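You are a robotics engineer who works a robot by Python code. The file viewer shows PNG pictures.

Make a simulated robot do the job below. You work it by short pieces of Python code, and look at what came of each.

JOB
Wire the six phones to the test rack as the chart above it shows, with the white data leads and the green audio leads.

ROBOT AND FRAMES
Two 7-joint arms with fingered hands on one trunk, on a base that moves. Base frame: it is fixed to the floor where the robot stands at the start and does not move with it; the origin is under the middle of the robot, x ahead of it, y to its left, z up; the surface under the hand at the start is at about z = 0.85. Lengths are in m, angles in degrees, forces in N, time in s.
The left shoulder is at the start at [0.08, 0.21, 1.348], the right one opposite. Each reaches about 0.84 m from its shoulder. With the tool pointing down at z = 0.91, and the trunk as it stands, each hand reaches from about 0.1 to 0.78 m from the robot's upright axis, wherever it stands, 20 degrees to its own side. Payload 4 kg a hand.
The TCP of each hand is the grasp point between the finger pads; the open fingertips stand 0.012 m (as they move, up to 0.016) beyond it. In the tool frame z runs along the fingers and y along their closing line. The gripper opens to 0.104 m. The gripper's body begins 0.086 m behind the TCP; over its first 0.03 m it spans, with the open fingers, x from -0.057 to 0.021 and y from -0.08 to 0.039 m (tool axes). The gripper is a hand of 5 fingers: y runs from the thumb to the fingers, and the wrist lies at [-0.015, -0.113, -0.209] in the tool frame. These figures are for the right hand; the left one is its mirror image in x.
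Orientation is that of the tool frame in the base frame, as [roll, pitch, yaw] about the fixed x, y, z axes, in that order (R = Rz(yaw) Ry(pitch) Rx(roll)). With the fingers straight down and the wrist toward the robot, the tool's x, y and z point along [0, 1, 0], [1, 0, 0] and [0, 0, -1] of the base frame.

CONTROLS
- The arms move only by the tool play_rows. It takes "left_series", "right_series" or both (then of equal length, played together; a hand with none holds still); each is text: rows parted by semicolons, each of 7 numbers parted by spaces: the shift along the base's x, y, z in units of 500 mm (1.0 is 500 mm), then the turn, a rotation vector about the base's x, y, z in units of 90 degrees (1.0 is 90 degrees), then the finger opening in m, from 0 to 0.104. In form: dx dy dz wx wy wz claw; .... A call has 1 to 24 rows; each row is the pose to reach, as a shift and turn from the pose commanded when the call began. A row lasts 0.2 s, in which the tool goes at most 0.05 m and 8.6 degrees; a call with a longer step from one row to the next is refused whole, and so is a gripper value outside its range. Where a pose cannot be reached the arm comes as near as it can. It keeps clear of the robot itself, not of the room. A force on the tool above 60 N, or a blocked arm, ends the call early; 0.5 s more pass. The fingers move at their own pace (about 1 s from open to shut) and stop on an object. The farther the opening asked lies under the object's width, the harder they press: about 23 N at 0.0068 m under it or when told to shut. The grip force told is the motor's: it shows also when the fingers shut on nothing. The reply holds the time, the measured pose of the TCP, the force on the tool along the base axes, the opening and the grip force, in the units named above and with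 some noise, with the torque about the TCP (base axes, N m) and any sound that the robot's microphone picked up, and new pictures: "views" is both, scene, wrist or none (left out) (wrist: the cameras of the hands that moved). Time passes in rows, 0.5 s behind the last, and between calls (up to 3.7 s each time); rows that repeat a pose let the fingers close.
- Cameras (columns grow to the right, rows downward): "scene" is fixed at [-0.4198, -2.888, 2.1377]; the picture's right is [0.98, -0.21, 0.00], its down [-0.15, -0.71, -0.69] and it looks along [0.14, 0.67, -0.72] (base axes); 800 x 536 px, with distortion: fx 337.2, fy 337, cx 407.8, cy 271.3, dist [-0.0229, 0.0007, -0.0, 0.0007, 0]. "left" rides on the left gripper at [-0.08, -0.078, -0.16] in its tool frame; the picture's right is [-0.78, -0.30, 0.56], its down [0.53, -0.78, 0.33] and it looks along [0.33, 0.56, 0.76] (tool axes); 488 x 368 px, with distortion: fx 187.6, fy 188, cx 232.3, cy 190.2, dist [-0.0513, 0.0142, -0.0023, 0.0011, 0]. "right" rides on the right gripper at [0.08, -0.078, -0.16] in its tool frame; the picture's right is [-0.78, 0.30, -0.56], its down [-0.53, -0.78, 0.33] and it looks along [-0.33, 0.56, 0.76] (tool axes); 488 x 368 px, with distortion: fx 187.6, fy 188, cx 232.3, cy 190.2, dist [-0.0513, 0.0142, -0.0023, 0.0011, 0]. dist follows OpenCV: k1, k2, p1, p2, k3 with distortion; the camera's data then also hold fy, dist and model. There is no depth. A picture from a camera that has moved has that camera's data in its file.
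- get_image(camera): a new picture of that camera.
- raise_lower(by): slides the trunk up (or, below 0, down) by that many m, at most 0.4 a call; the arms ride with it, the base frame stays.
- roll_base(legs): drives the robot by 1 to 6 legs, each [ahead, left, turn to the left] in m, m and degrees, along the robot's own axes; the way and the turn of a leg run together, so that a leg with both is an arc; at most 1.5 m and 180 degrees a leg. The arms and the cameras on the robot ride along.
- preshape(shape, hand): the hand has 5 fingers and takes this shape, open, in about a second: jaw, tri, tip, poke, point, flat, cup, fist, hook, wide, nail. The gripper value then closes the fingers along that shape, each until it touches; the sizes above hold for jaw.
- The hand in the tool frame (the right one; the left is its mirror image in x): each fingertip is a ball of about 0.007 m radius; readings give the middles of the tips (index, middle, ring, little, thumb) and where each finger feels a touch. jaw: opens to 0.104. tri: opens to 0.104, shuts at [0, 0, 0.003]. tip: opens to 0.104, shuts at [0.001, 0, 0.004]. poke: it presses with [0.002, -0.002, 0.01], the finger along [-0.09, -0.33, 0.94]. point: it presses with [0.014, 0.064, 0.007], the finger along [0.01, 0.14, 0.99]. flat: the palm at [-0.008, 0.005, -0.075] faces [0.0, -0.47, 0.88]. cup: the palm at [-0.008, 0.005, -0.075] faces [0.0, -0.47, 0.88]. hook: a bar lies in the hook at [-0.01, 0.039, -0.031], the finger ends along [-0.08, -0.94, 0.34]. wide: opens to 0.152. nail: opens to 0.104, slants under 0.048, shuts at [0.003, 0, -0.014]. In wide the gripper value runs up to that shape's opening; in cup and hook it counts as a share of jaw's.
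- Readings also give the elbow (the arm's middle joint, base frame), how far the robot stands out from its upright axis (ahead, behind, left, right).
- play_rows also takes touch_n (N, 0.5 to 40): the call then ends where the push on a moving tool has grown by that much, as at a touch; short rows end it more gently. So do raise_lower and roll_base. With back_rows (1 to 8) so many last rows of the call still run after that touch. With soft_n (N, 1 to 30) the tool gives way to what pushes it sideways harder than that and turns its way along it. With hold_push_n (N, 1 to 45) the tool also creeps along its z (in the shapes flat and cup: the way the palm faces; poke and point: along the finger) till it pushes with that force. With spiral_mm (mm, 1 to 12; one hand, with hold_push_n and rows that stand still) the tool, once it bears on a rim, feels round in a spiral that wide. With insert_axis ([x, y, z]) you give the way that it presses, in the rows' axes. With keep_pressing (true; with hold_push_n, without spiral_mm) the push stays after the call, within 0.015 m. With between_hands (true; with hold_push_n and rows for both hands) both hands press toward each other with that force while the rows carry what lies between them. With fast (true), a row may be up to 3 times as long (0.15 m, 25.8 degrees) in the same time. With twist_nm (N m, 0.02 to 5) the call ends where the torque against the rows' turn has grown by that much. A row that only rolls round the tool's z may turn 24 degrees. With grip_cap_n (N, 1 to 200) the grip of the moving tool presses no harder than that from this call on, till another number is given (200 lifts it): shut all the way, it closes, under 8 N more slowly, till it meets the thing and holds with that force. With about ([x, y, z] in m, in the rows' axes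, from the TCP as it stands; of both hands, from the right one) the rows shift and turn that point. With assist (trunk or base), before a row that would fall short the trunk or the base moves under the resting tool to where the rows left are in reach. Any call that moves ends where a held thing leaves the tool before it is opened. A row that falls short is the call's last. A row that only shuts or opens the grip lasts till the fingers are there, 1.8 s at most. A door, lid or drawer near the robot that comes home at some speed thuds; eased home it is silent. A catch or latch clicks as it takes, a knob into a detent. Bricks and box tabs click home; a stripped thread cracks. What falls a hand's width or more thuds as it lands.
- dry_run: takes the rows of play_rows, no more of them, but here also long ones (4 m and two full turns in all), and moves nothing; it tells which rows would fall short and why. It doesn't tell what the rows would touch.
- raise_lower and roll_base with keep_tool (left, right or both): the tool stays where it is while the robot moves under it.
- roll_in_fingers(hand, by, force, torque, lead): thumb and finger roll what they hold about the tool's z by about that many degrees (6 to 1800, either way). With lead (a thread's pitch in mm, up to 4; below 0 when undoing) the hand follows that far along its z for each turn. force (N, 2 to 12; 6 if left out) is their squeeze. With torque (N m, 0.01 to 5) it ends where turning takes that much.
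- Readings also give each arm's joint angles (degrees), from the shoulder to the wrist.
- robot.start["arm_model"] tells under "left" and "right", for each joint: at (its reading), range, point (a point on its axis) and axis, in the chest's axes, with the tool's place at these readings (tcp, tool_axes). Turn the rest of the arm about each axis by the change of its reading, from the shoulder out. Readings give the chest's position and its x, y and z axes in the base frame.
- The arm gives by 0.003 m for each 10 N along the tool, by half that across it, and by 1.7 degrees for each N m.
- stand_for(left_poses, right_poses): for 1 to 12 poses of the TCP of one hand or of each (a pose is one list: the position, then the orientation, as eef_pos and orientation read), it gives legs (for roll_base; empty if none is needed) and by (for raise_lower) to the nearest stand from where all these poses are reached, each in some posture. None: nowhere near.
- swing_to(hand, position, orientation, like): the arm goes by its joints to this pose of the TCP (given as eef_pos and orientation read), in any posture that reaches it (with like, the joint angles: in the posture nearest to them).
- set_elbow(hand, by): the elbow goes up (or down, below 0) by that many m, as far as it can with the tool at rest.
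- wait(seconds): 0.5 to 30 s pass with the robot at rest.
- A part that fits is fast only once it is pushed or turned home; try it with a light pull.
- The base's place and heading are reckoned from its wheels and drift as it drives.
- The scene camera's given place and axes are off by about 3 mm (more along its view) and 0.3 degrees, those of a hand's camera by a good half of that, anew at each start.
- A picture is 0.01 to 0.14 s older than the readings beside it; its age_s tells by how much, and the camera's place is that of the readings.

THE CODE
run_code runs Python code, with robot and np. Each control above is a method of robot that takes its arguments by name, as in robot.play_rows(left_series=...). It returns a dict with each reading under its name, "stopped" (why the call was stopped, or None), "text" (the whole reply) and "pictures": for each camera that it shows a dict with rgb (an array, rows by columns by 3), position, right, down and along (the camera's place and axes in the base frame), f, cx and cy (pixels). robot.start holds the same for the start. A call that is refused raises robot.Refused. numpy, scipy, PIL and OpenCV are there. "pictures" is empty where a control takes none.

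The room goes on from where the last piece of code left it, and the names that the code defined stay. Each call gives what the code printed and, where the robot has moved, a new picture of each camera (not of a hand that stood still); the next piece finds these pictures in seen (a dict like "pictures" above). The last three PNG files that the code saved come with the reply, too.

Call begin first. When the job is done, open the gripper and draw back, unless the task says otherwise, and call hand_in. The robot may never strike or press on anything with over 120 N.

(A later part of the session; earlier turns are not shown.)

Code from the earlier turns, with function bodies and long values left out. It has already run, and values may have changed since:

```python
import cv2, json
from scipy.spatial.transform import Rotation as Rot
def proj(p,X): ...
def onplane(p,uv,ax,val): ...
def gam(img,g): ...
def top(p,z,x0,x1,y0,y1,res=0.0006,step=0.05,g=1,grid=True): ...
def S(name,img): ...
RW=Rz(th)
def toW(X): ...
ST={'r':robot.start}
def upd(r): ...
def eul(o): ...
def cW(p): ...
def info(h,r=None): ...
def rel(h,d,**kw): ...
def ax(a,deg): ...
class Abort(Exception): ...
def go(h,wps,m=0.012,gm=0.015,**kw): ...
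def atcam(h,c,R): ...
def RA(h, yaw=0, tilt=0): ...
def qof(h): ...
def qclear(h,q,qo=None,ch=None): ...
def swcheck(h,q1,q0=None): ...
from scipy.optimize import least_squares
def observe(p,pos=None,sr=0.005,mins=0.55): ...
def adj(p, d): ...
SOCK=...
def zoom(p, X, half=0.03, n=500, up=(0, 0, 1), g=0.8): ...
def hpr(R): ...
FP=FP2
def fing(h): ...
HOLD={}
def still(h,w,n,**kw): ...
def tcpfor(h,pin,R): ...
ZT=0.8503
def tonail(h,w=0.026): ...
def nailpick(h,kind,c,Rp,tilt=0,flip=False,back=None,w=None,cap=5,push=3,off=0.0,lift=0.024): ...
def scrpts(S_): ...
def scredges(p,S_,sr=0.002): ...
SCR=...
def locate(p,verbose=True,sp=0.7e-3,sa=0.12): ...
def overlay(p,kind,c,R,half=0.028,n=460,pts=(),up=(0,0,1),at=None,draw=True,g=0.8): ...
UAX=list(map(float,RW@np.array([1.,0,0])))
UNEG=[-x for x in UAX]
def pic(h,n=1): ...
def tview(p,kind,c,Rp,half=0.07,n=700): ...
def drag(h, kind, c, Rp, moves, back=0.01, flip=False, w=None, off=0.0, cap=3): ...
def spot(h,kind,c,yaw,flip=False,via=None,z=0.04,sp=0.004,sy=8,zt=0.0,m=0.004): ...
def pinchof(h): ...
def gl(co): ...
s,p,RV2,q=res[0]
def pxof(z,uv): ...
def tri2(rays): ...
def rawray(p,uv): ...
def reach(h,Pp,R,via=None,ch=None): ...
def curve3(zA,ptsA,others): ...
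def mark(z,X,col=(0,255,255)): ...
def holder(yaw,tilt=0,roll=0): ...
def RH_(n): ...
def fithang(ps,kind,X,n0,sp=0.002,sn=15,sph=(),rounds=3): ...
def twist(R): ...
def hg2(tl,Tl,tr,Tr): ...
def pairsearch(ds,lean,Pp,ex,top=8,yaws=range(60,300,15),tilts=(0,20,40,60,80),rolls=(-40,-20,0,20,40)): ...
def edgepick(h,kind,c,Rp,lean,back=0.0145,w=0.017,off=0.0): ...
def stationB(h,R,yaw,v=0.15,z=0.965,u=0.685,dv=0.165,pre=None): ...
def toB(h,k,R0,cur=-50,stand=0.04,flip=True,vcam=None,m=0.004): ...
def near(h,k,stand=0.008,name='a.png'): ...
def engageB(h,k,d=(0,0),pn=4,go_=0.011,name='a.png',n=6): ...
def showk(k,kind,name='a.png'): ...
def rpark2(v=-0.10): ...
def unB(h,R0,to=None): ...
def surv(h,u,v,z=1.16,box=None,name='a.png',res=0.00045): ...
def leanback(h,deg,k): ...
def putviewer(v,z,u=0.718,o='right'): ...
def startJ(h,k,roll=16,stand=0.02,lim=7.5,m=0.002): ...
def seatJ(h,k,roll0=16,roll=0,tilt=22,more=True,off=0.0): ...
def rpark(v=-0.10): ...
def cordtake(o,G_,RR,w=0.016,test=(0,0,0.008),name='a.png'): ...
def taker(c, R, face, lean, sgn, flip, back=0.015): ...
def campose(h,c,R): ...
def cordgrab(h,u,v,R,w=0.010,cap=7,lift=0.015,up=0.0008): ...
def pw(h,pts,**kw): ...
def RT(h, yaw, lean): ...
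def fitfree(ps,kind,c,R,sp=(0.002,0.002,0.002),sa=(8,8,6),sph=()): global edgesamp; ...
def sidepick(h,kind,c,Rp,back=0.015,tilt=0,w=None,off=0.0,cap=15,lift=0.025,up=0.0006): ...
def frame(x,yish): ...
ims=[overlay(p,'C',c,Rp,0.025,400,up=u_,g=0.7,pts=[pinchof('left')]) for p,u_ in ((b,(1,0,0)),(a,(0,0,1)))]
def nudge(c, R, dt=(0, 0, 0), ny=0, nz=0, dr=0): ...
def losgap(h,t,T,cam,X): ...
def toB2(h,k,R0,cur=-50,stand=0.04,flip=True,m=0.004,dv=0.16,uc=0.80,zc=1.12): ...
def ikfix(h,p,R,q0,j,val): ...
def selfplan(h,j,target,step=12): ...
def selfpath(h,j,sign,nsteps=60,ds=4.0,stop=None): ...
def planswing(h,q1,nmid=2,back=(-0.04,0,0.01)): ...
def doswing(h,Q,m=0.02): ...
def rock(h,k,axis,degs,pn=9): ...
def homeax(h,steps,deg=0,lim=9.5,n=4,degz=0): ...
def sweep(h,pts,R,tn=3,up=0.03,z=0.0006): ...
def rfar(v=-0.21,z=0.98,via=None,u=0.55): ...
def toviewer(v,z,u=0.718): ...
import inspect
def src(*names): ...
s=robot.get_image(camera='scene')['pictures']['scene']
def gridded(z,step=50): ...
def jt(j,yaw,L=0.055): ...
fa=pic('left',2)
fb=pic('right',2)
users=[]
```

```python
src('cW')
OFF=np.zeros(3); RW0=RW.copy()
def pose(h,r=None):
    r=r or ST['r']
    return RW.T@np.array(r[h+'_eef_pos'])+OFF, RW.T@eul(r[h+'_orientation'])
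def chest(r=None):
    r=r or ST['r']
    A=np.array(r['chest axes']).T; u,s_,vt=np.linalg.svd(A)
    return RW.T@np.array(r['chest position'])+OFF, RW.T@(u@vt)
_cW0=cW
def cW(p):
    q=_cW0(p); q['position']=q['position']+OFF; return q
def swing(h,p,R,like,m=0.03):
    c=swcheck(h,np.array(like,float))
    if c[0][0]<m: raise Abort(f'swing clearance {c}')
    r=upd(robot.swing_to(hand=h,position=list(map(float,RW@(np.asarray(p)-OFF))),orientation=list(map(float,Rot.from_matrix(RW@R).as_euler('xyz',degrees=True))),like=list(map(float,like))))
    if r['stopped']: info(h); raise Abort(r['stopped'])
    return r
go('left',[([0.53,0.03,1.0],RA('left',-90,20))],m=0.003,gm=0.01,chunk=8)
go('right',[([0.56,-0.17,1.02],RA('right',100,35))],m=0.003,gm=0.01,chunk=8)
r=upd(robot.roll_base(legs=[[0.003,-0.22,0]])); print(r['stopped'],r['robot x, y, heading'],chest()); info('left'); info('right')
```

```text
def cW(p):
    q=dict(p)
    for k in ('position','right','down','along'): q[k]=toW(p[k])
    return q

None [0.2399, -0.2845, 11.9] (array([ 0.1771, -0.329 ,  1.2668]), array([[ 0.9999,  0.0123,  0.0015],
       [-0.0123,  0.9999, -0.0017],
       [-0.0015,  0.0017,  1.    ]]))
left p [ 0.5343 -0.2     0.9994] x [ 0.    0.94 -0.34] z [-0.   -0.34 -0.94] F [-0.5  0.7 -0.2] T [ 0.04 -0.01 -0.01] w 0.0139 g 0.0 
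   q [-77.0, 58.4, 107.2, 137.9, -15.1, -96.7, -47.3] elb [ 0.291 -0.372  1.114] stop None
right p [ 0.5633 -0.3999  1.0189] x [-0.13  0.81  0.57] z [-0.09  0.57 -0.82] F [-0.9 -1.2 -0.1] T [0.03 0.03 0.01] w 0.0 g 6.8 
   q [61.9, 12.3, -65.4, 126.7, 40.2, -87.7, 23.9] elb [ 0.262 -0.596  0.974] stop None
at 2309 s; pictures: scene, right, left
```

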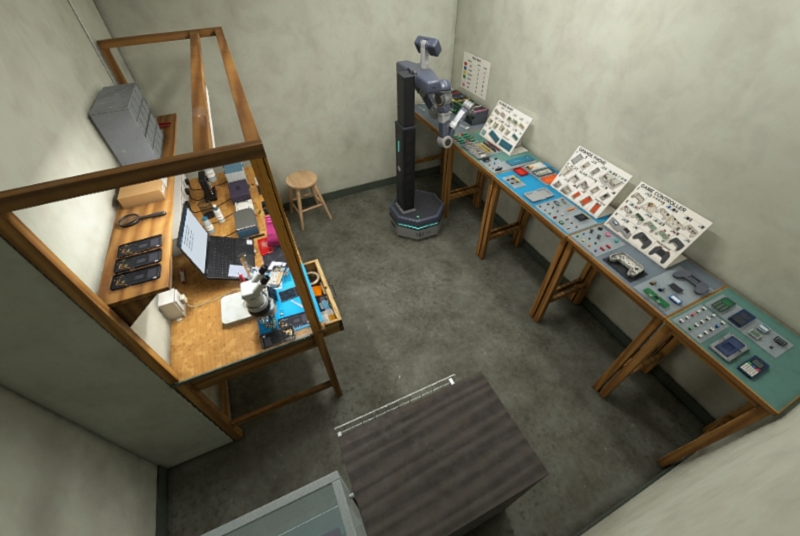

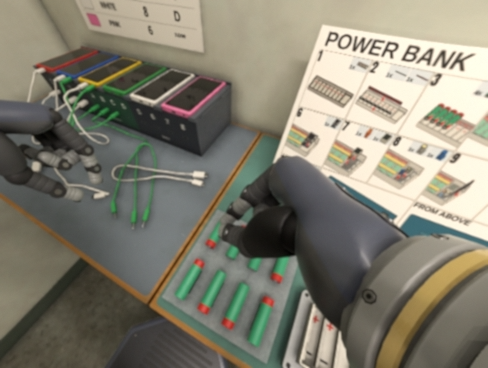

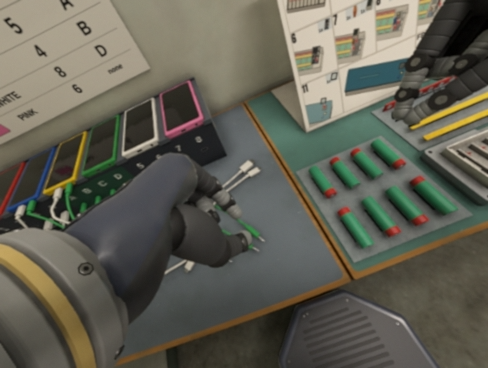

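```python
CAL=[]
for p_,R_ in (([0.63,-0.02,0.98],RA('left',-45,20)),([0.68,0.0,0.97],RA('left',0,10)),([0.69,-0.12,0.94],RA('left',0,8))):
    go('left',[(p_,R_)],m=0.01,gm=0.01,chunk=8,hold=3); info('left'); CAL.append(pic('left',2))
go('left',[([0.62,0.06,1.0],RA('left',-40,15))],m=0.01,gm=0.01,chunk=8)
go('right',[([0.60,-0.16,1.0],RA('right',105,40))],m=0.01,gm=0.01,chunk=8,hold=3); CAL.append(pic('right',2)); info('right')
ims=[]
for p in CAL:
    z=zoom(p,SOCK['6']+[0,0,0.03],0.09,450); mark(z,[SOCK[k_] for k_ in ('D','5','6','7','8','Dgreen','Agreen','Dwhite','Awhite','Dpink')],(255,0,0)); ims.append(z['rgb'])
S('a.png',np.hstack(ims))
```

```text
left p [ 0.6274 -0.0173  0.9789] x [-0.66  0.67 -0.34] z [ 0.24 -0.24 -0.94] F [ 0.4  0.9 -0.3] T [0.   0.01 0.03] w 0.0139 g 0.1 
   q [-47.4, 60.6, 99.8, 121.1, -26.1, -72.7, -25.1] elb [ 0.421 -0.327  1.124] stop None
left p [ 0.683  -0.0011  0.9687] x [-0.99  0.   -0.17] z [ 0.17  0.   -0.99] F [-0.6  1.1  0. ] T [ 0.02 -0.    0.01] w 0.0139 g 0.1 
   q [-47.1, 72.7, 93.2, 93.4, -94.8, -56.0, 54.1] elb [ 0.435 -0.344  1.183] stop None
left p [ 0.6902 -0.1198  0.9418] x [-0.99 -0.01 -0.15] z [ 0.15 -0.   -0.99] F [ 1.  -0.3 -0.1] T [-0.03  0.01  0.01] w 0.0139 g 0.1 
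   q [-60.3, 70.4, 93.1, 84.2, -104.2, -65.1, 77.6] elb [ 0.376 -0.374  1.167] stop None
Traceback (most recent call last):
  File "code340", line 5, in <module>
    go('right',[([0.60,-0.16,1.0],RA('right',105,40))],m=0.01,gm=0.01,chunk=8,hold=3); CAL.append(pic('right',2)); info('right')
    ~~^^^^^^^^^^^^^^^^^^^^^^^^^^^^^^^^^^^^^^^^^^^^^^^^^^^^^^^^^^^^^^^^^^^^^^^^^^^^^^^
  File "code10", line 36, in go
    if 'every row is in reach' not in t: raise Abort(t)
                                         ^^^^^^^^^^^^^^
Abort: right hand would fall short: row 2 (row 2: the arm would meet the other arm; short by 0.047 m and 1.0 degrees; the last pose is in reach with the trunk moved by 0.1 m; with assist the robot looks for a place from which the rows are in reach)
right fingertips at the last pose, as now bent (base frame): [[0.623, -0.021, 0.998], [0.638, -0.068, 1.039], [0.644, -0.083, 1.033], [0.649, -0.095, 1.029], [0.615, -0.027, 0.997]]
at 2318 s; pictures: scene, left
```

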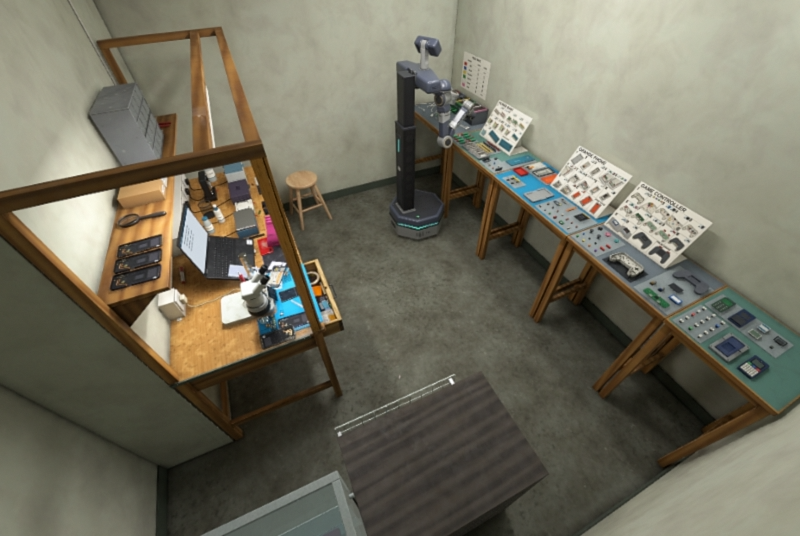

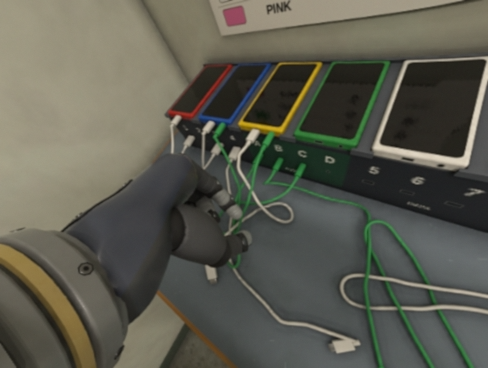

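```python
info('left')
r=upd(robot.set_elbow(hand='left',by=-0.16)); info('left'); print(qclear('left',qof('left')))
CAL.append(pic('left',2))
go('right',[([0.60,-0.16,1.0],RA('right',105,40))],m=0.01,gm=0.01,chunk=8,hold=3); CAL.append(pic('right',2)); info('right')
ims=[]
for p in CAL:
    z=zoom(p,SOCK['6']+[0,0,0.03],0.09,380); mark(z,[SOCK[k_] for k_ in ('D','5','6','7','8','Dgreen','Agreen','Dwhite','Awhite','Dpink')],(255,0,0)); ims.append(z['rgb'])
S('a.png',np.hstack(ims))
```

```text
left p [0.6203 0.0596 0.999 ] x [-0.74  0.62 -0.26] z [ 0.2  -0.16 -0.97] F [ 0.1 -0.1  0.7] T [-0.02 -0.04 -0.02] w 0.0139 g 0.1 
   q [-30.9, 68.8, 94.2, 117.4, -36.4, -73.1, -33.6] elb [ 0.49  -0.28   1.161] stop None
left p [0.6203 0.0595 0.9988] x [-0.74  0.62 -0.25] z [ 0.2  -0.16 -0.97] F [ 0.3 -0.3 -0.8] T [-0.01  0.02 -0.03] w 0.0139 g 0.0 
   q [-21.9, 32.0, 64.0, 117.3, -18.0, -90.8, 0.1] elb [ 0.391 -0.193  1.01 ] stop None
(np.float64(0.10664561936441463), np.float64(0.19023851785497037))
right p [ 0.599  -0.161   0.9994] x [-0.2   0.74  0.64] z [-0.17  0.62 -0.76] F [ 0.1 -0.7 -0.1] T [-0.03 -0.03 -0.02] w 0.0 g 6.9 
   q [6.8, 35.4, -61.8, 98.5, 26.2, -61.3, 63.2] elb [ 0.417 -0.579  1.017] stop None
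at 2323 s; pictures: scene, right, a.png
```

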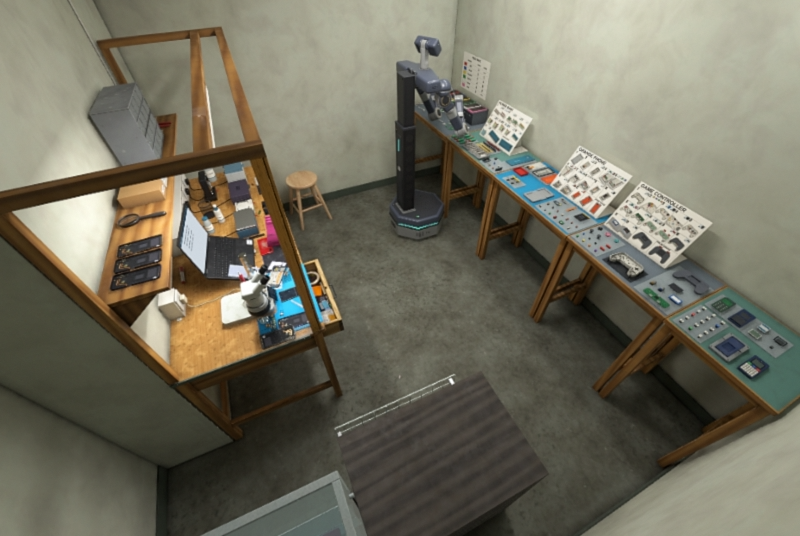

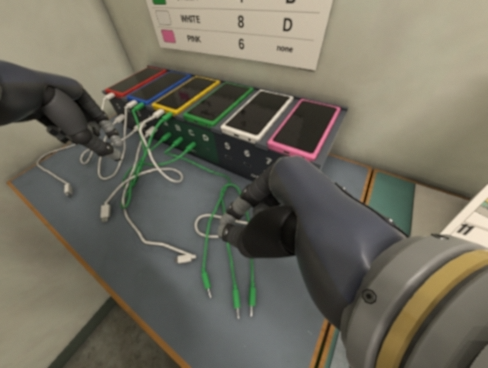

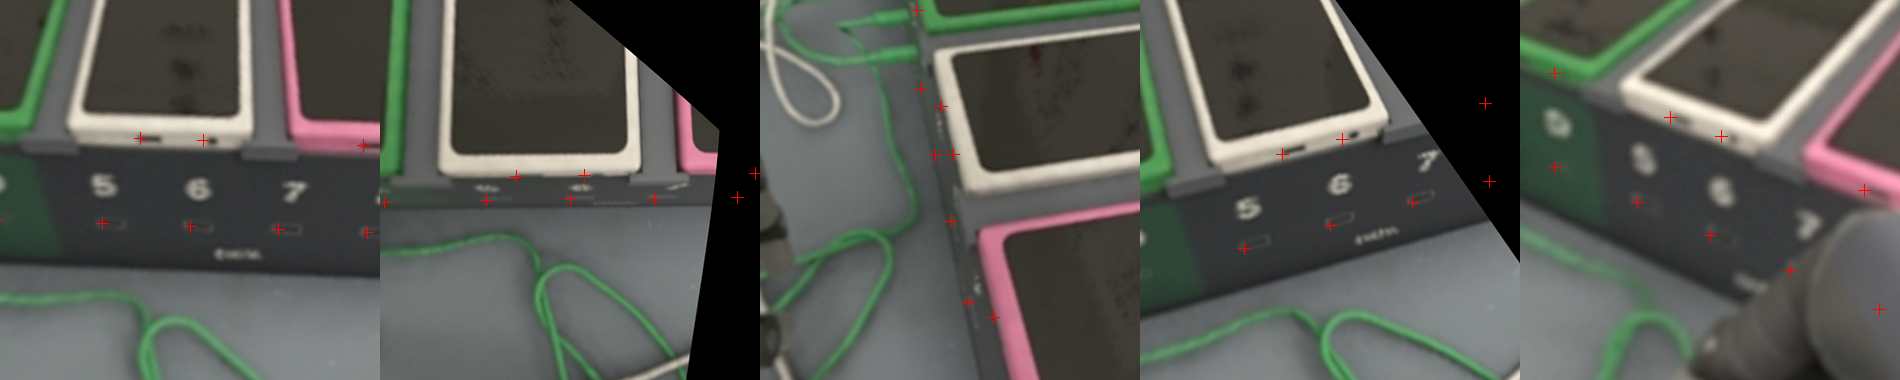

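```python
PV=np.array([0.72,-0.05,0.])
def shiftcam(p,x):
    Rz=ax([0,0,1],x[2]); q=dict(p); q['position']=PV+Rz@(p['position']-PV)+[x[0]*1e-3,x[1]*1e-3,(x[3]*1e-3 if len(x)>3 else 0)]
    for k_ in ('right','down','along'): q[k_]=Rz@p[k_]
    return q
def fitframe(PS,x,its=3):
    pos={k_:X for k_,X in FP.items() if k_[0] in 'LDASc' and k_ not in('Dred',)}; Xs,_=scrpts(SCR); x=np.array(x,float)
    for it in range(its):
        OB=[]
        for p in PS:
            q=shiftcam(p,x); o=observe(q,pos,0.005); OB.append((o,scredges(q,SCR,0.003 if it==0 else 0.002)))
        n=len(PS); sg=np.array([0.7e-3]*3+[np.radians(0.12)]*3)
        def f(y):
            r=[y[len(x):]]
            for j,(p,(o,(i,nn,Y))) in enumerate(zip(PS,OB)):
                q=adj(shiftcam(p,y[:len(x)]),y[len(x)+6*j:len(x)+6*j+6]*sg); ks=list(o)
                if ks: r.append((proj(q,np.array([pos[k_] for k_ in ks]))-np.array([o[k_] for k_ in ks])).ravel()/0.12)
                if len(i): r.append(((proj(q,Xs[i])-Y)*nn).sum(1)/0.6)
            return np.concatenate(r)
        s_=least_squares(f,np.r_[x,np.zeros(6*n)],loss='soft_l1'); x=s_.x[:len(x)]
        print(x.round(2),'sd',np.sqrt(np.diag(np.linalg.inv(s_.jac.T@s_.jac)))[:len(x)].round(2),[(len(o),len(e[0])) for o,e in OB],np.median(np.abs(s_.fun)).round(2))
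    print(s_.x[len(x):].reshape(-1,6).round(1))
    return x
xx=fitframe(CAL,[0,5.5,0]); fitframe(CAL,list(xx)+[0],1)
```

```text
[-1.28  4.9   0.17] sd [0.44 0.55 0.07] [(6, 45), (0, 71), (0, 69), (8, 45), (5, 0)] 0.14
[-1.29  4.9   0.18] sd [0.44 0.55 0.07] [(6, 44), (0, 71), (0, 70), (8, 45), (5, 0)] 0.15
[-1.28  4.9   0.18] sd [0.44 0.55 0.07] [(6, 44), (0, 71), (0, 70), (8, 45), (5, 0)] 0.15
[[ 1.2 -0.3 -0.4  0.2  0.7 -0.2]
 [-0.6 -1.2 -2.2  0.6  0.  -0.1]
 [-0.1  0.3 -1.6  0.  -0.2 -0.4]
 [-1.6  0.1 -0.6 -0.2 -0.  -0.2]
 [-0.7 -0.4  0.5 -0.5  0.4 -0.1]]
[-1.2   4.86  0.17  0.89] sd [0.43 0.51 0.06 0.47] [(6, 44), (0, 72), (0, 70), (8, 45), (5, 0)] 0.15
[[ 1.6  0.2  0.3 -0.1  0.4 -0. ]
 [-0.2 -0.9 -1.1  0.2  0.   0.1]
 [ 0.1  0.7 -0.9 -0.2 -0.1 -0.2]
 [-1.2  0.4  0.3 -0.5 -0.2 -0.1]
 [-0.6  0.   1.  -0.9  0.2 -0.1]]
at 2323 s; pictures: none, as the robot has not moved
```

```python
def applyframe(x):
    global RW,OFF,UAX,UNEG
    Rz=ax([0,0,1],x[2]); RW=(Rz@RW.T).T; OFF=PV+Rz@(OFF-PV)+[x[0]*1e-3,x[1]*1e-3,0]
    UAX=list(map(float,RW[:,0])); UNEG=[-v for v in UAX]
applyframe(xx); print(OFF,chest()[0])
def info(h,r=None):
    r=r or ST['r']; p,R=pose(h,r)
    print(h,'p',p,'x',R[:,0].round(2),'z',R[:,2].round(2),'F',toW(r[h+'_contact_force']).round(1),'w',r[h+'_grip_width'],'g',r[h+'_grasp_force'],'\n   q',r[h+'_joint angles'],'elb',(toW(r[h+'_elbow'])+OFF).round(3),'stop',r['stopped'])
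b=locate(pic('right',2)); a=locate(pic('left',2))
S('a.png',top(b,ZT+0.004,0.44,0.78,-0.32,0.42,0.0005,0.02,g=0.8,grid=False))
```

```text
[-0.0014  0.0027  0.    ] [ 0.1782 -0.3224  1.2672]
locate right 5 0 shift [ 0.03  0.66 -0.11] rot [-0.06  0.05 -0.01] med 0.69
locate left 8 45 shift [-0.39  0.06  0.96] rot [ 0.01 -0.01  0.02] med 0.19
at 2323 s; pictures: a.png
```

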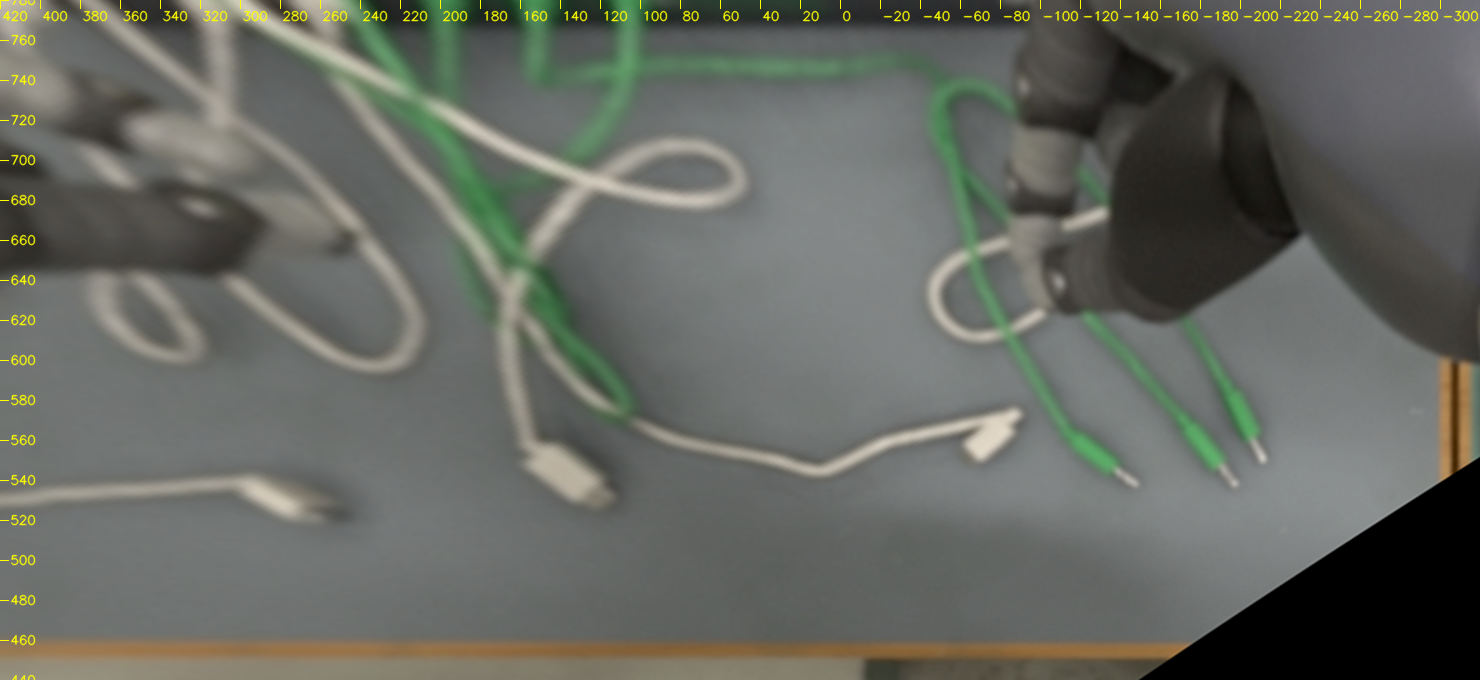

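```python
def rpk(v=-0.42,z=1.02): 
    go('right',[([0.55,v,z],RA('right',100,35))],m=0.003,gm=0.0,chunk=8); info('right')
rpk()
h='left'
print(reach(h,[0.58,-0.2,0.92],RA(h,-155,0),via=[(np.array([0.57,-0.1,0.98]),RA(h,-100,10))]))
p,c,Rp=spot(h,'J',np.array([0.563,-0.206,ZT+0.0046]),-153,via=[(np.array([0.57,-0.1,0.98]),RA(h,-100,10))]); info(h)
S('a.png',np.hstack([tview(p,'J',c,Rp),overlay(p,'J',c,Rp,0.03,700)]))
```

```text
right p [ 0.5518 -0.4194  1.0204] x [-0.14  0.81  0.58] z [-0.1   0.57 -0.82] F [ 0.1 -0.5 -0.2] w 0.0 g 7.6 
   q [68.7, 8.0, -63.0, 128.3, 43.4, -92.6, 16.0] elb [ 0.249 -0.571  0.97 ] stop None
(array([ -38.,   16.,   50.,  108.,   25., -107.,  -67.]), 8, 8, array([ 0.302, -0.171,  0.975]))
J front [ 560.7 -205.7  854.8] ypr [-153.4   -0.1    0.2] n [51] rms [0.18] sd [0.3 0.3 0.6 1.4 1.4 1. ] 
left p [ 0.596  -0.1901  0.903 ] x [0.89 0.45 0.  ] z [-0.  0. -1.] F [-0.2  0.5 -0.2] w 0.0139 g 0.1 
   q [-35.2, 16.1, 49.3, 103.7, 24.2, -103.7, -68.6] elb [ 0.304 -0.169  0.978] stop None
at 2330 s; pictures: scene, right, left, a.png
```

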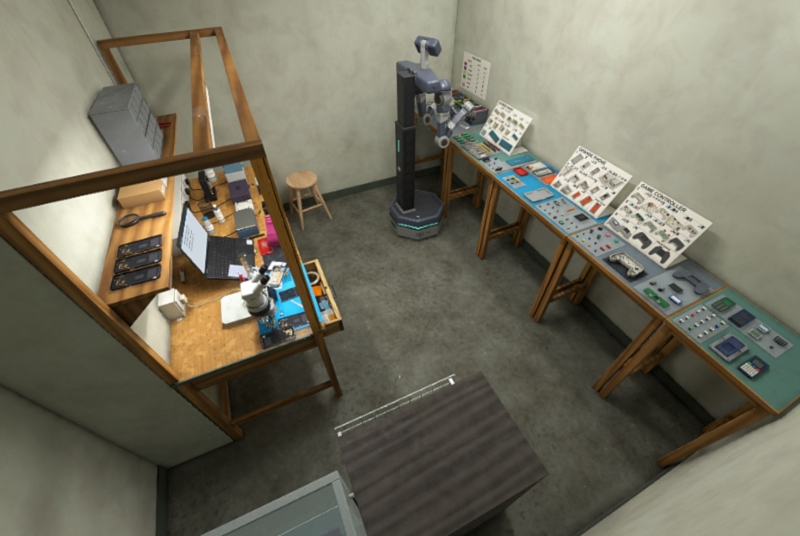

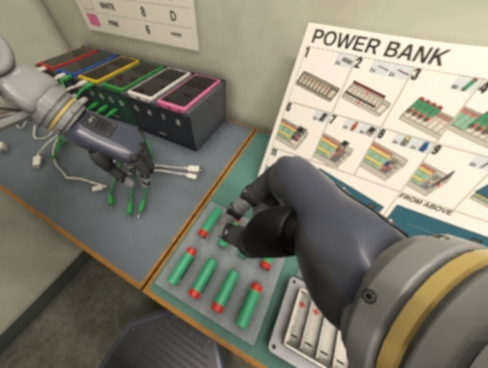

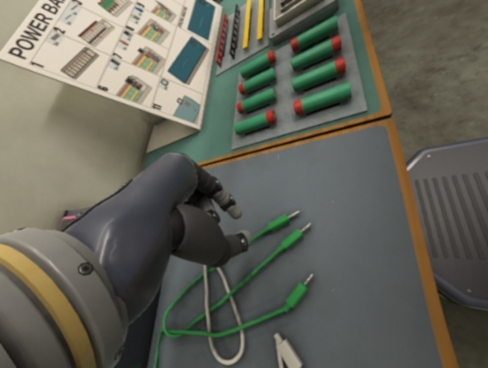

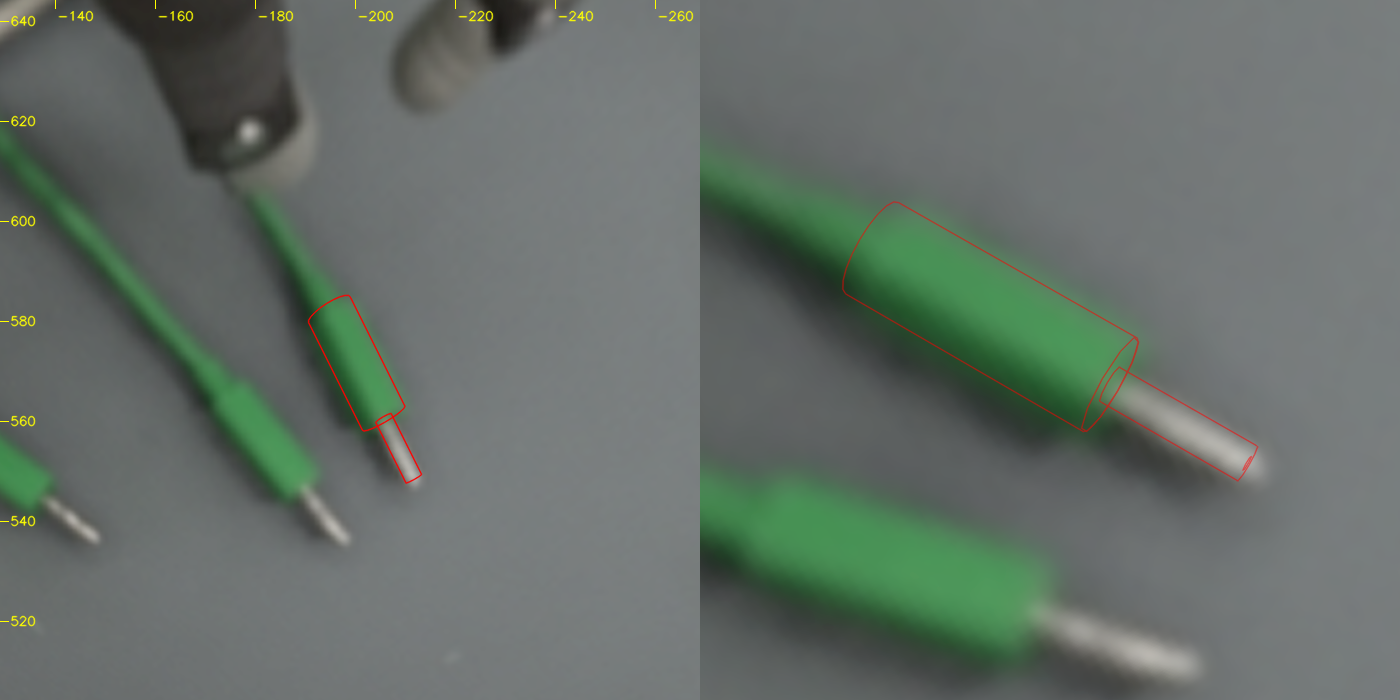

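```python
c2,R2=drag(h,'J',c,Rp,[(0.010,-0.020,8),(0.016,-0.038,16)],back=0.013); info(h)
rel(h,[0,0,0.02]); tonail(h,0.020)
p,c,Rp=spot(h,'J',c2,hpr(R2)[0],sp=0.006,sy=14); info(h)
S('a.png',np.hstack([tview(p,'J',c,Rp),overlay(p,'J',c,Rp,0.03,700)]))
```

```text
STOPPED stopped in row 13 (left hand): the force on the tool changed by as much as was asked; the commanded pose now lies on the row's line, as far along as the tool got
down: z 0.8618 dz -0.5 dxy [0.1 0.2] F [-0.    0.12  1.57]
  w 0.0169 g 0.0 idx [-1.  15.4  4. ] th [  0.2 -16.    3.2] touch [[-0.0033, 0.0172, 0.0116], None, None, None, [-0.0041, -0.0207, 0.0099]]
  w 0.0023 g 3.0 idx [-1.7  8.1  4.6] th [  0.2 -10.1   2.2] touch [[-0.0016, 0.0029, 0.0062], None, None, None, [-0.0006, -0.0052, 0.0062]]
  w 0.0001 g 2.9 idx [-2.3  8.3  4.5] th [  0.2 -10.1   2.2] touch [[-0.0012, 0.0029, 0.0058], None, None, None, [-0.0003, -0.0035, 0.006]]
[0.08 1.02 1.69]
left p [ 0.5884 -0.237   0.8943] x [0.73 0.68 0.  ] z [ 0. -0. -1.] F [ 0.6 -0.7  0.1] w 0.018 g 0.0 
   q [-46.7, 4.2, 42.8, 110.0, 21.7, -84.8, -39.9] elb [ 0.253 -0.13   0.97 ] stop None
J front [ 579.6 -240.7  854.4] ypr [-133.6   -0.1   -0.1] n [55] rms [0.12] sd [0.3 0.3 0.6 1.4 1.4 1. ] 
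left p [ 0.6076 -0.2221  0.8816] x [ 0.74  0.67 -0.  ] z [-0.01  0.   -1.  ] F [ 0.1  0.4 -0.2] w 0.0203 g 0.1 
   q [-42.4, 8.2, 44.0, 104.9, 21.6, -86.0, -46.5] elb [ 0.267 -0.148  0.969] stop None
at 2351 s; pictures: scene, left, a.png
```

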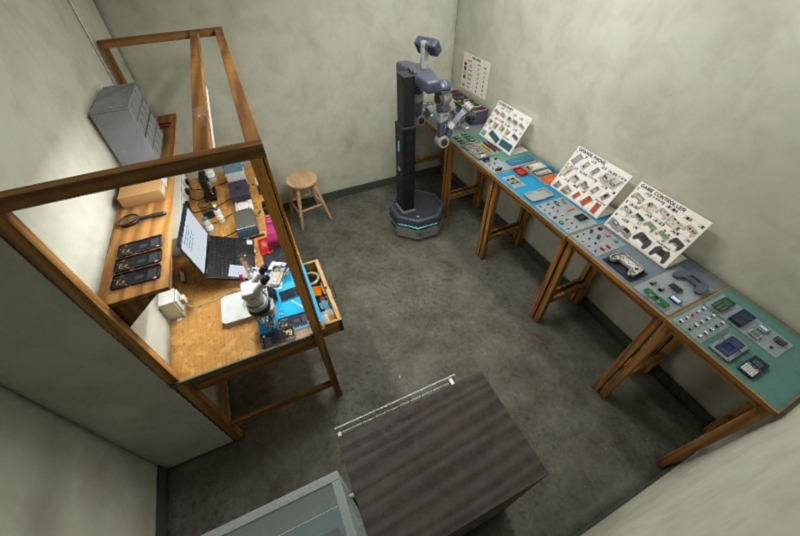

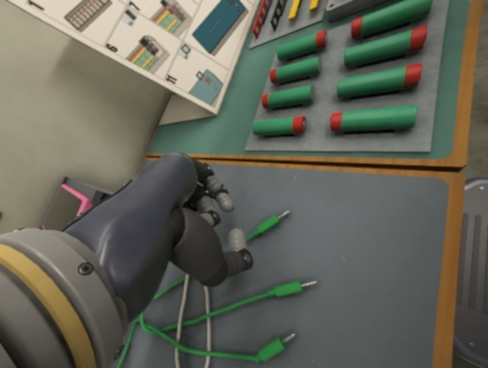

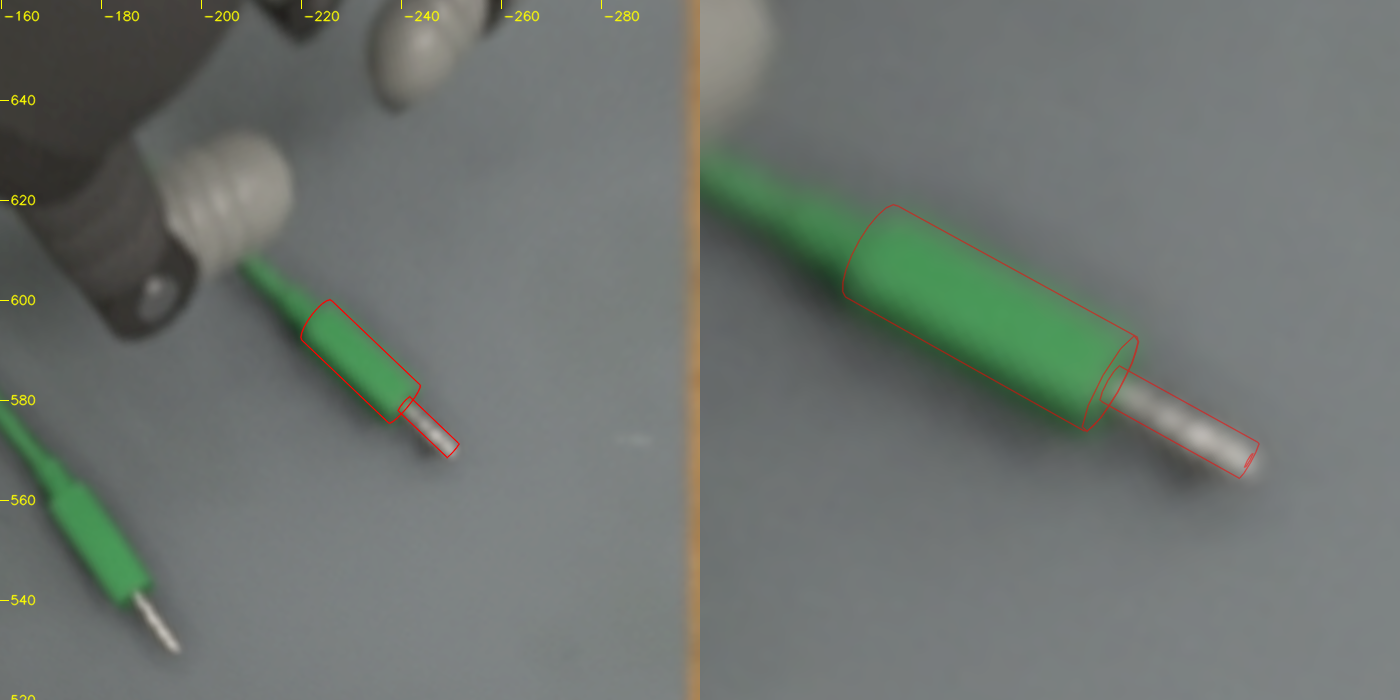

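```python
nailpick(h,'J',c,Rp,back=0.017); still(h,0,2,grip_cap_n=8); fing(h)
a=pic(h,2); t1,T1=pose(h); b=pic('right',2)
S('a.png',np.hstack([overlay(a,'J',t1+T1@HOLD[h][1],T1@HOLD[h][2],0.03,600),zoom(b,pinchof(h),0.06,600)['rgb']]))
```

```text
STOPPED stopped in row 11 (left hand): the force on the tool changed by as much as was asked; the commanded pose now lies on the row's line, as far along as the tool got
touch at [ 1.1 -0.5  0.9]
None [ 1.2 -0.9  0.5] [0.61, 0.67, 2.58]
  w 0.0199 g 0.1 idx [ -3.1  16.4 -14.1] th [ -2.1 -17.7 -14.3] touch [[-0.0056, 0.0141, -0.0065], None, None, None, None]
None [ 0.9 -0.5  0.6] [0.34, -0.02, 2.8]
  w 0.005 g 4.8 idx [ -3.8   7.9 -13.9] th [ -2.9 -11.8 -15.6] touch [[-0.0053, 0.006, -0.009], None, None, None, [-0.0037, -0.0057, -0.0129]]
  w 0.0037 g 5.2 idx [ -4.    7.1 -13.5] th [ -2.9 -11.8 -15.6] touch [[-0.003, 0.0017, -0.012], None, None, None, [-0.0035, -0.0063, -0.0131]]
  w 0.0037 g 8.3 idx [ -4.    7.1 -13.5] th [ -1.2 -11.8 -15.6] touch [[-0.0024, 0.0018, -0.0097], None, None, None, [-0.0002, -0.0059, -0.0118]]
at 2361 s; pictures: scene, left, a.png
```

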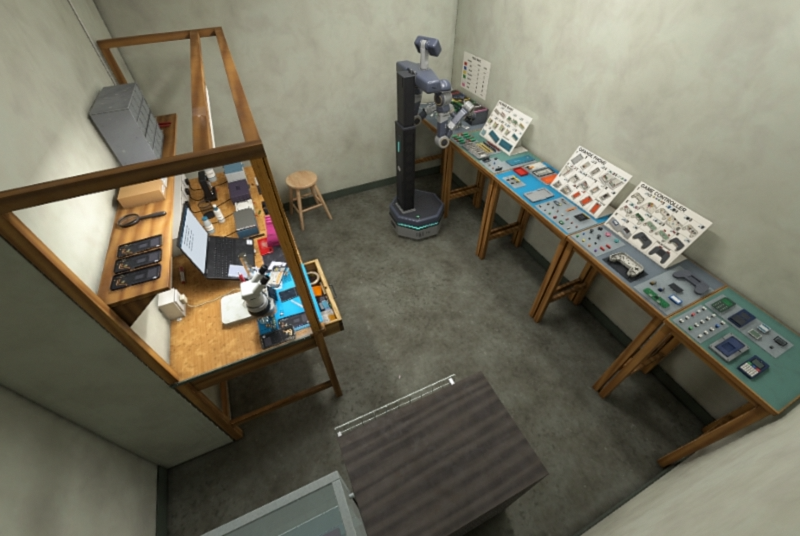

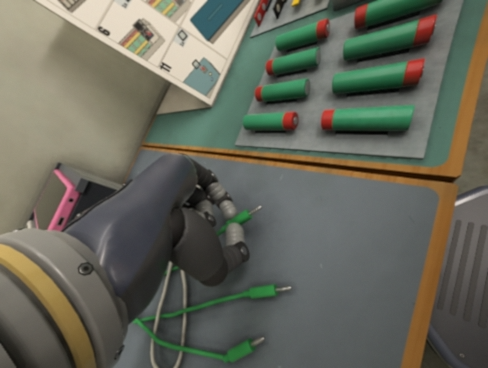

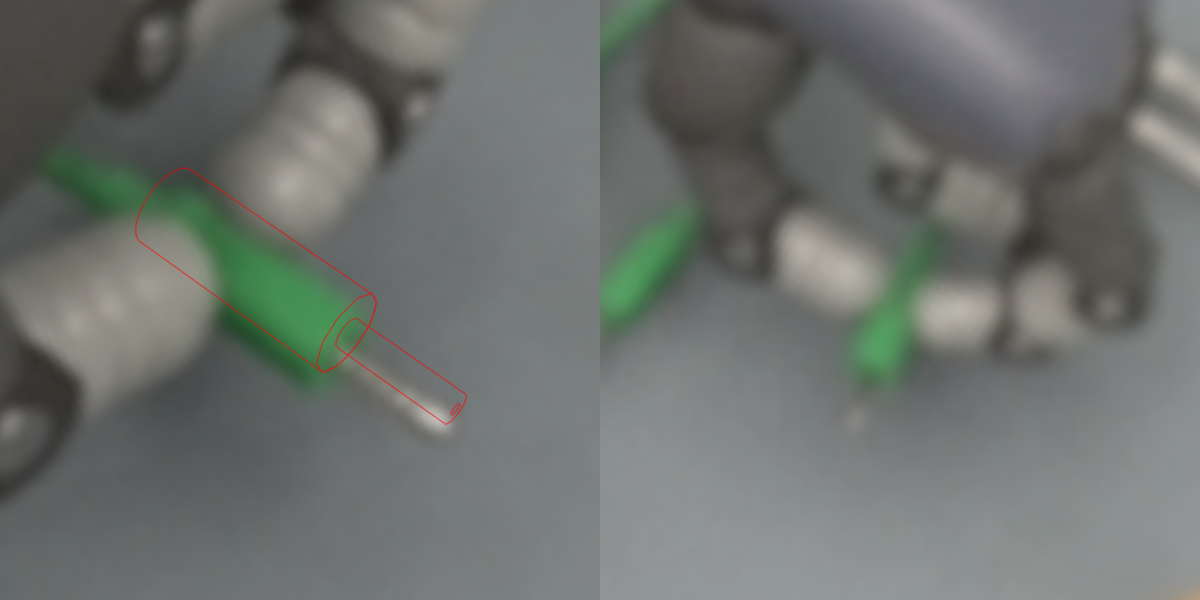

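```python
rpk(-0.47,1.0)
def nw(h,pts,**kw): return go(h,[(tcpfor(h,p_,R_),R_) for p_,R_ in pts],**kw)
nw(h,[([0.555,-0.26,0.895],RA(h,-130,0)),([0.54,-0.26,0.94],RA(h,-100,0)),([0.55,-0.24,0.99],RA(h,-70,8))],dl=0.012,da=4,hold=2,chunk=12); fing(h); info(h)
a=pic(h,2); b=pic('right',2)
S('a.png',np.hstack([zoom(p,[0.62,-0.15,0.88],0.2,700)['rgb'] for p in (a,b)]))
```

```text
right p [ 0.5493 -0.47    0.9993] x [-0.14  0.81  0.58] z [-0.1   0.57 -0.82] F [0.1 0.7 0.3] w 0.0 g 7.2 
   q [76.8, 4.8, -56.7, 124.2, 48.8, -97.5, 2.3] elb [ 0.241 -0.552  0.968] stop None
  w 0.0029 g 7.8 idx [ -4.8   7.1 -13.7] th [ -1.2 -11.8 -15.6] touch [[-0.0018, 0.0017, -0.0101], None, None, None, [-0.0032, -0.0069, -0.0126]]
left p [ 0.55   -0.2396  0.9762] x [-0.34  0.93 -0.13] z [ 0.05 -0.12 -0.99] F [ 0.5  0.4 -0.8] w 0.0029 g 7.8 
   q [-54.8, 4.2, 20.1, 128.0, -27.6, -101.3, 44.3] elb [ 0.253 -0.122  0.967] stop None
at 2367 s; pictures: scene, right, left, a.png
```

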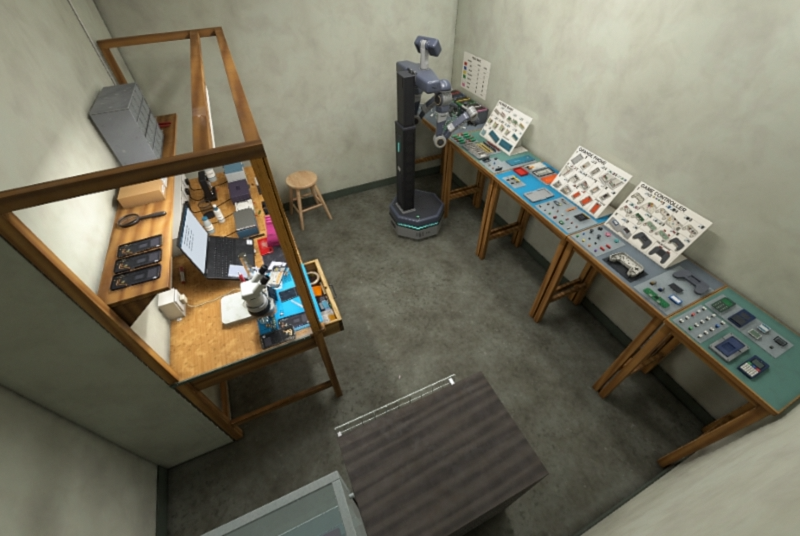

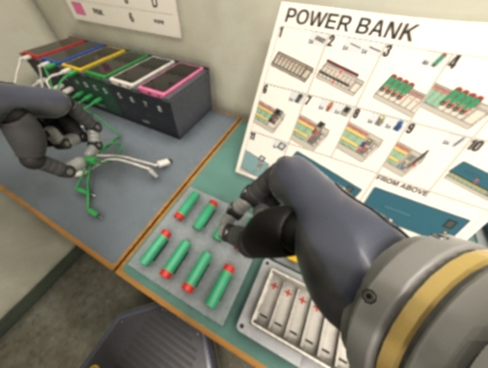

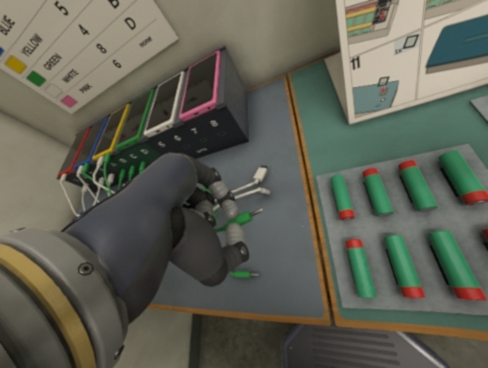

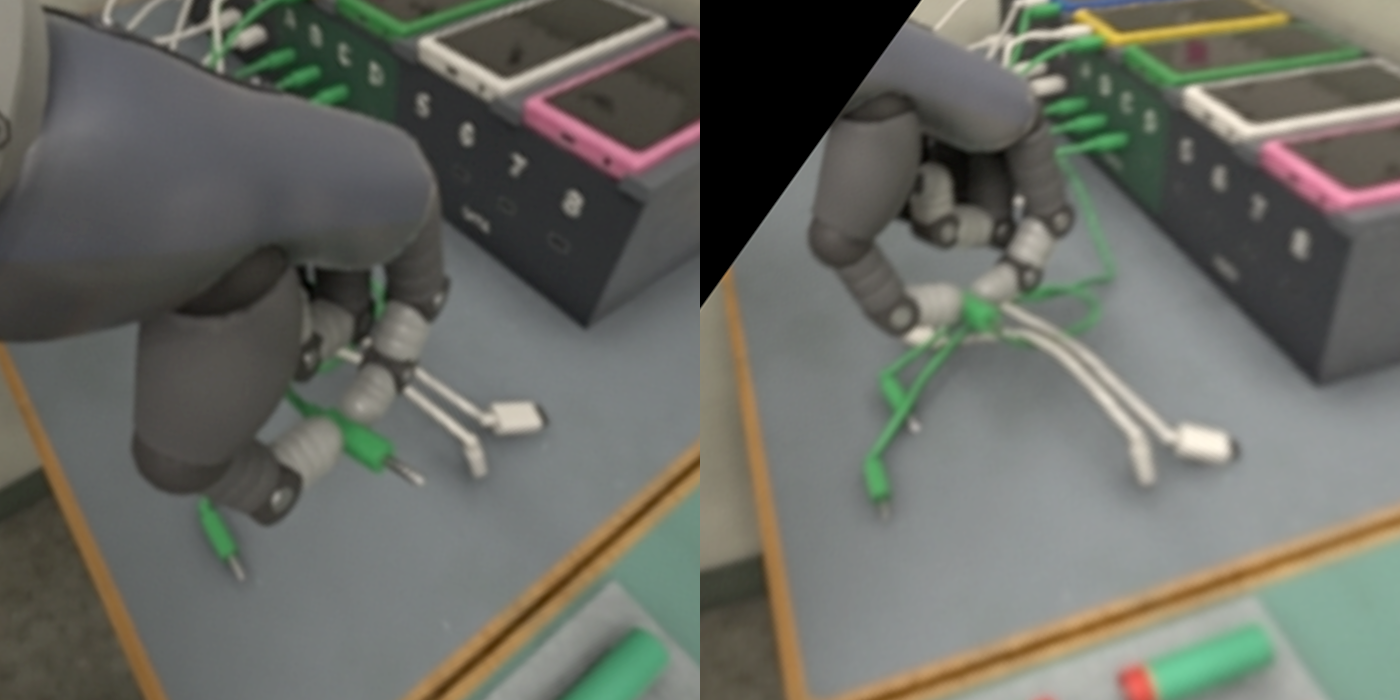

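```python
pv,Rv=atcam('right',[0.62,-0.43,1.04],RV2)
print(pv); go('right',[([0.52,-0.40,1.02],RA('right',105,70)),(pv,Rv)],m=0.004,gm=0.01,chunk=8,hold=2); info('right')
b=pic('right',3)
S('a.png',zoom(b,[0.62,-0.15,0.89],0.17,1000)['rgb'])
```

```text
[ 0.608  -0.2407  1.0738]
Traceback (most recent call last):
  File "code348", line 2, in <module>
    print(pv); go('right',[([0.52,-0.40,1.02],RA('right',105,70)),(pv,Rv)],m=0.004,gm=0.01,chunk=8,hold=2); info('right')
               ~~^^^^^^^^^^^^^^^^^^^^^^^^^^^^^^^^^^^^^^^^^^^^^^^^^^^^^^^^^^^^^^^^^^^^^^^^^^^^^^^^^^^^^^^^^
  File "code10", line 34, in go
    if c[0]<m or g<gm: raise Abort(f'clearance {c} handgap {g}')
                       ^^^^^^^^^^^^^^^^^^^^^^^^^^^^^^^^^^^^^^^^^
Abort: clearance (np.float64(0.023), np.int64(12), 'sign') handgap -0.002
at 2367 s; pictures: none, as the robot has not moved
```

```python
go('right',[([0.63,-0.36,0.95],RA('right',100,60))],m=0.004,gm=0.01,chunk=8,hold=2); info('right')
b=pic('right',3); print(b['position'])
S('a.png',zoom(b,[0.62,-0.15,0.89],0.17,1000)['rgb'])
```

```text
Traceback (most recent call last):
  File "code349", line 1, in <module>
    go('right',[([0.63,-0.36,0.95],RA('right',100,60))],m=0.004,gm=0.01,chunk=8,hold=2); info('right')
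    ~~^^^^^^^^^^^^^^^^^^^^^^^^^^^^^^^^^^^^^^^^^^^^^^^^^^^^^^^^^^^^^^^^^^^^^^^^^^^^^^^^^
  File "code10", line 34, in go
    if c[0]<m or g<gm: raise Abort(f'clearance {c} handgap {g}')
                       ^^^^^^^^^^^^^^^^^^^^^^^^^^^^^^^^^^^^^^^^^
Abort: clearance (np.float64(-0.001), np.int64(2), 'sign') handgap 0.113
at 2367 s; pictures: none, as the robot has not moved
```

```python
go('right',[([0.61,-0.35,0.94],RA('right',100,60))],m=0.004,gm=0.01,chunk=8,hold=2); info('right')
b=pic('right',3); print(b['position'])
S('a.png',zoom(b,[0.62,-0.15,0.89],0.17,1000)['rgb'])
```

```text
right p [ 0.6113 -0.3495  0.9395] x [-0.09  0.49  0.86] z [-0.15  0.85 -0.5 ] F [-0.1  0.4  0.2] w 0.0 g 6.9 
   q [65.2, 2.1, -63.2, 98.0, 62.0, -68.1, 1.4] elb [ 0.238 -0.544  0.964] stop None
[ 0.5531 -0.4588  1.0877]
at 2369 s; pictures: scene, right, a.png
```

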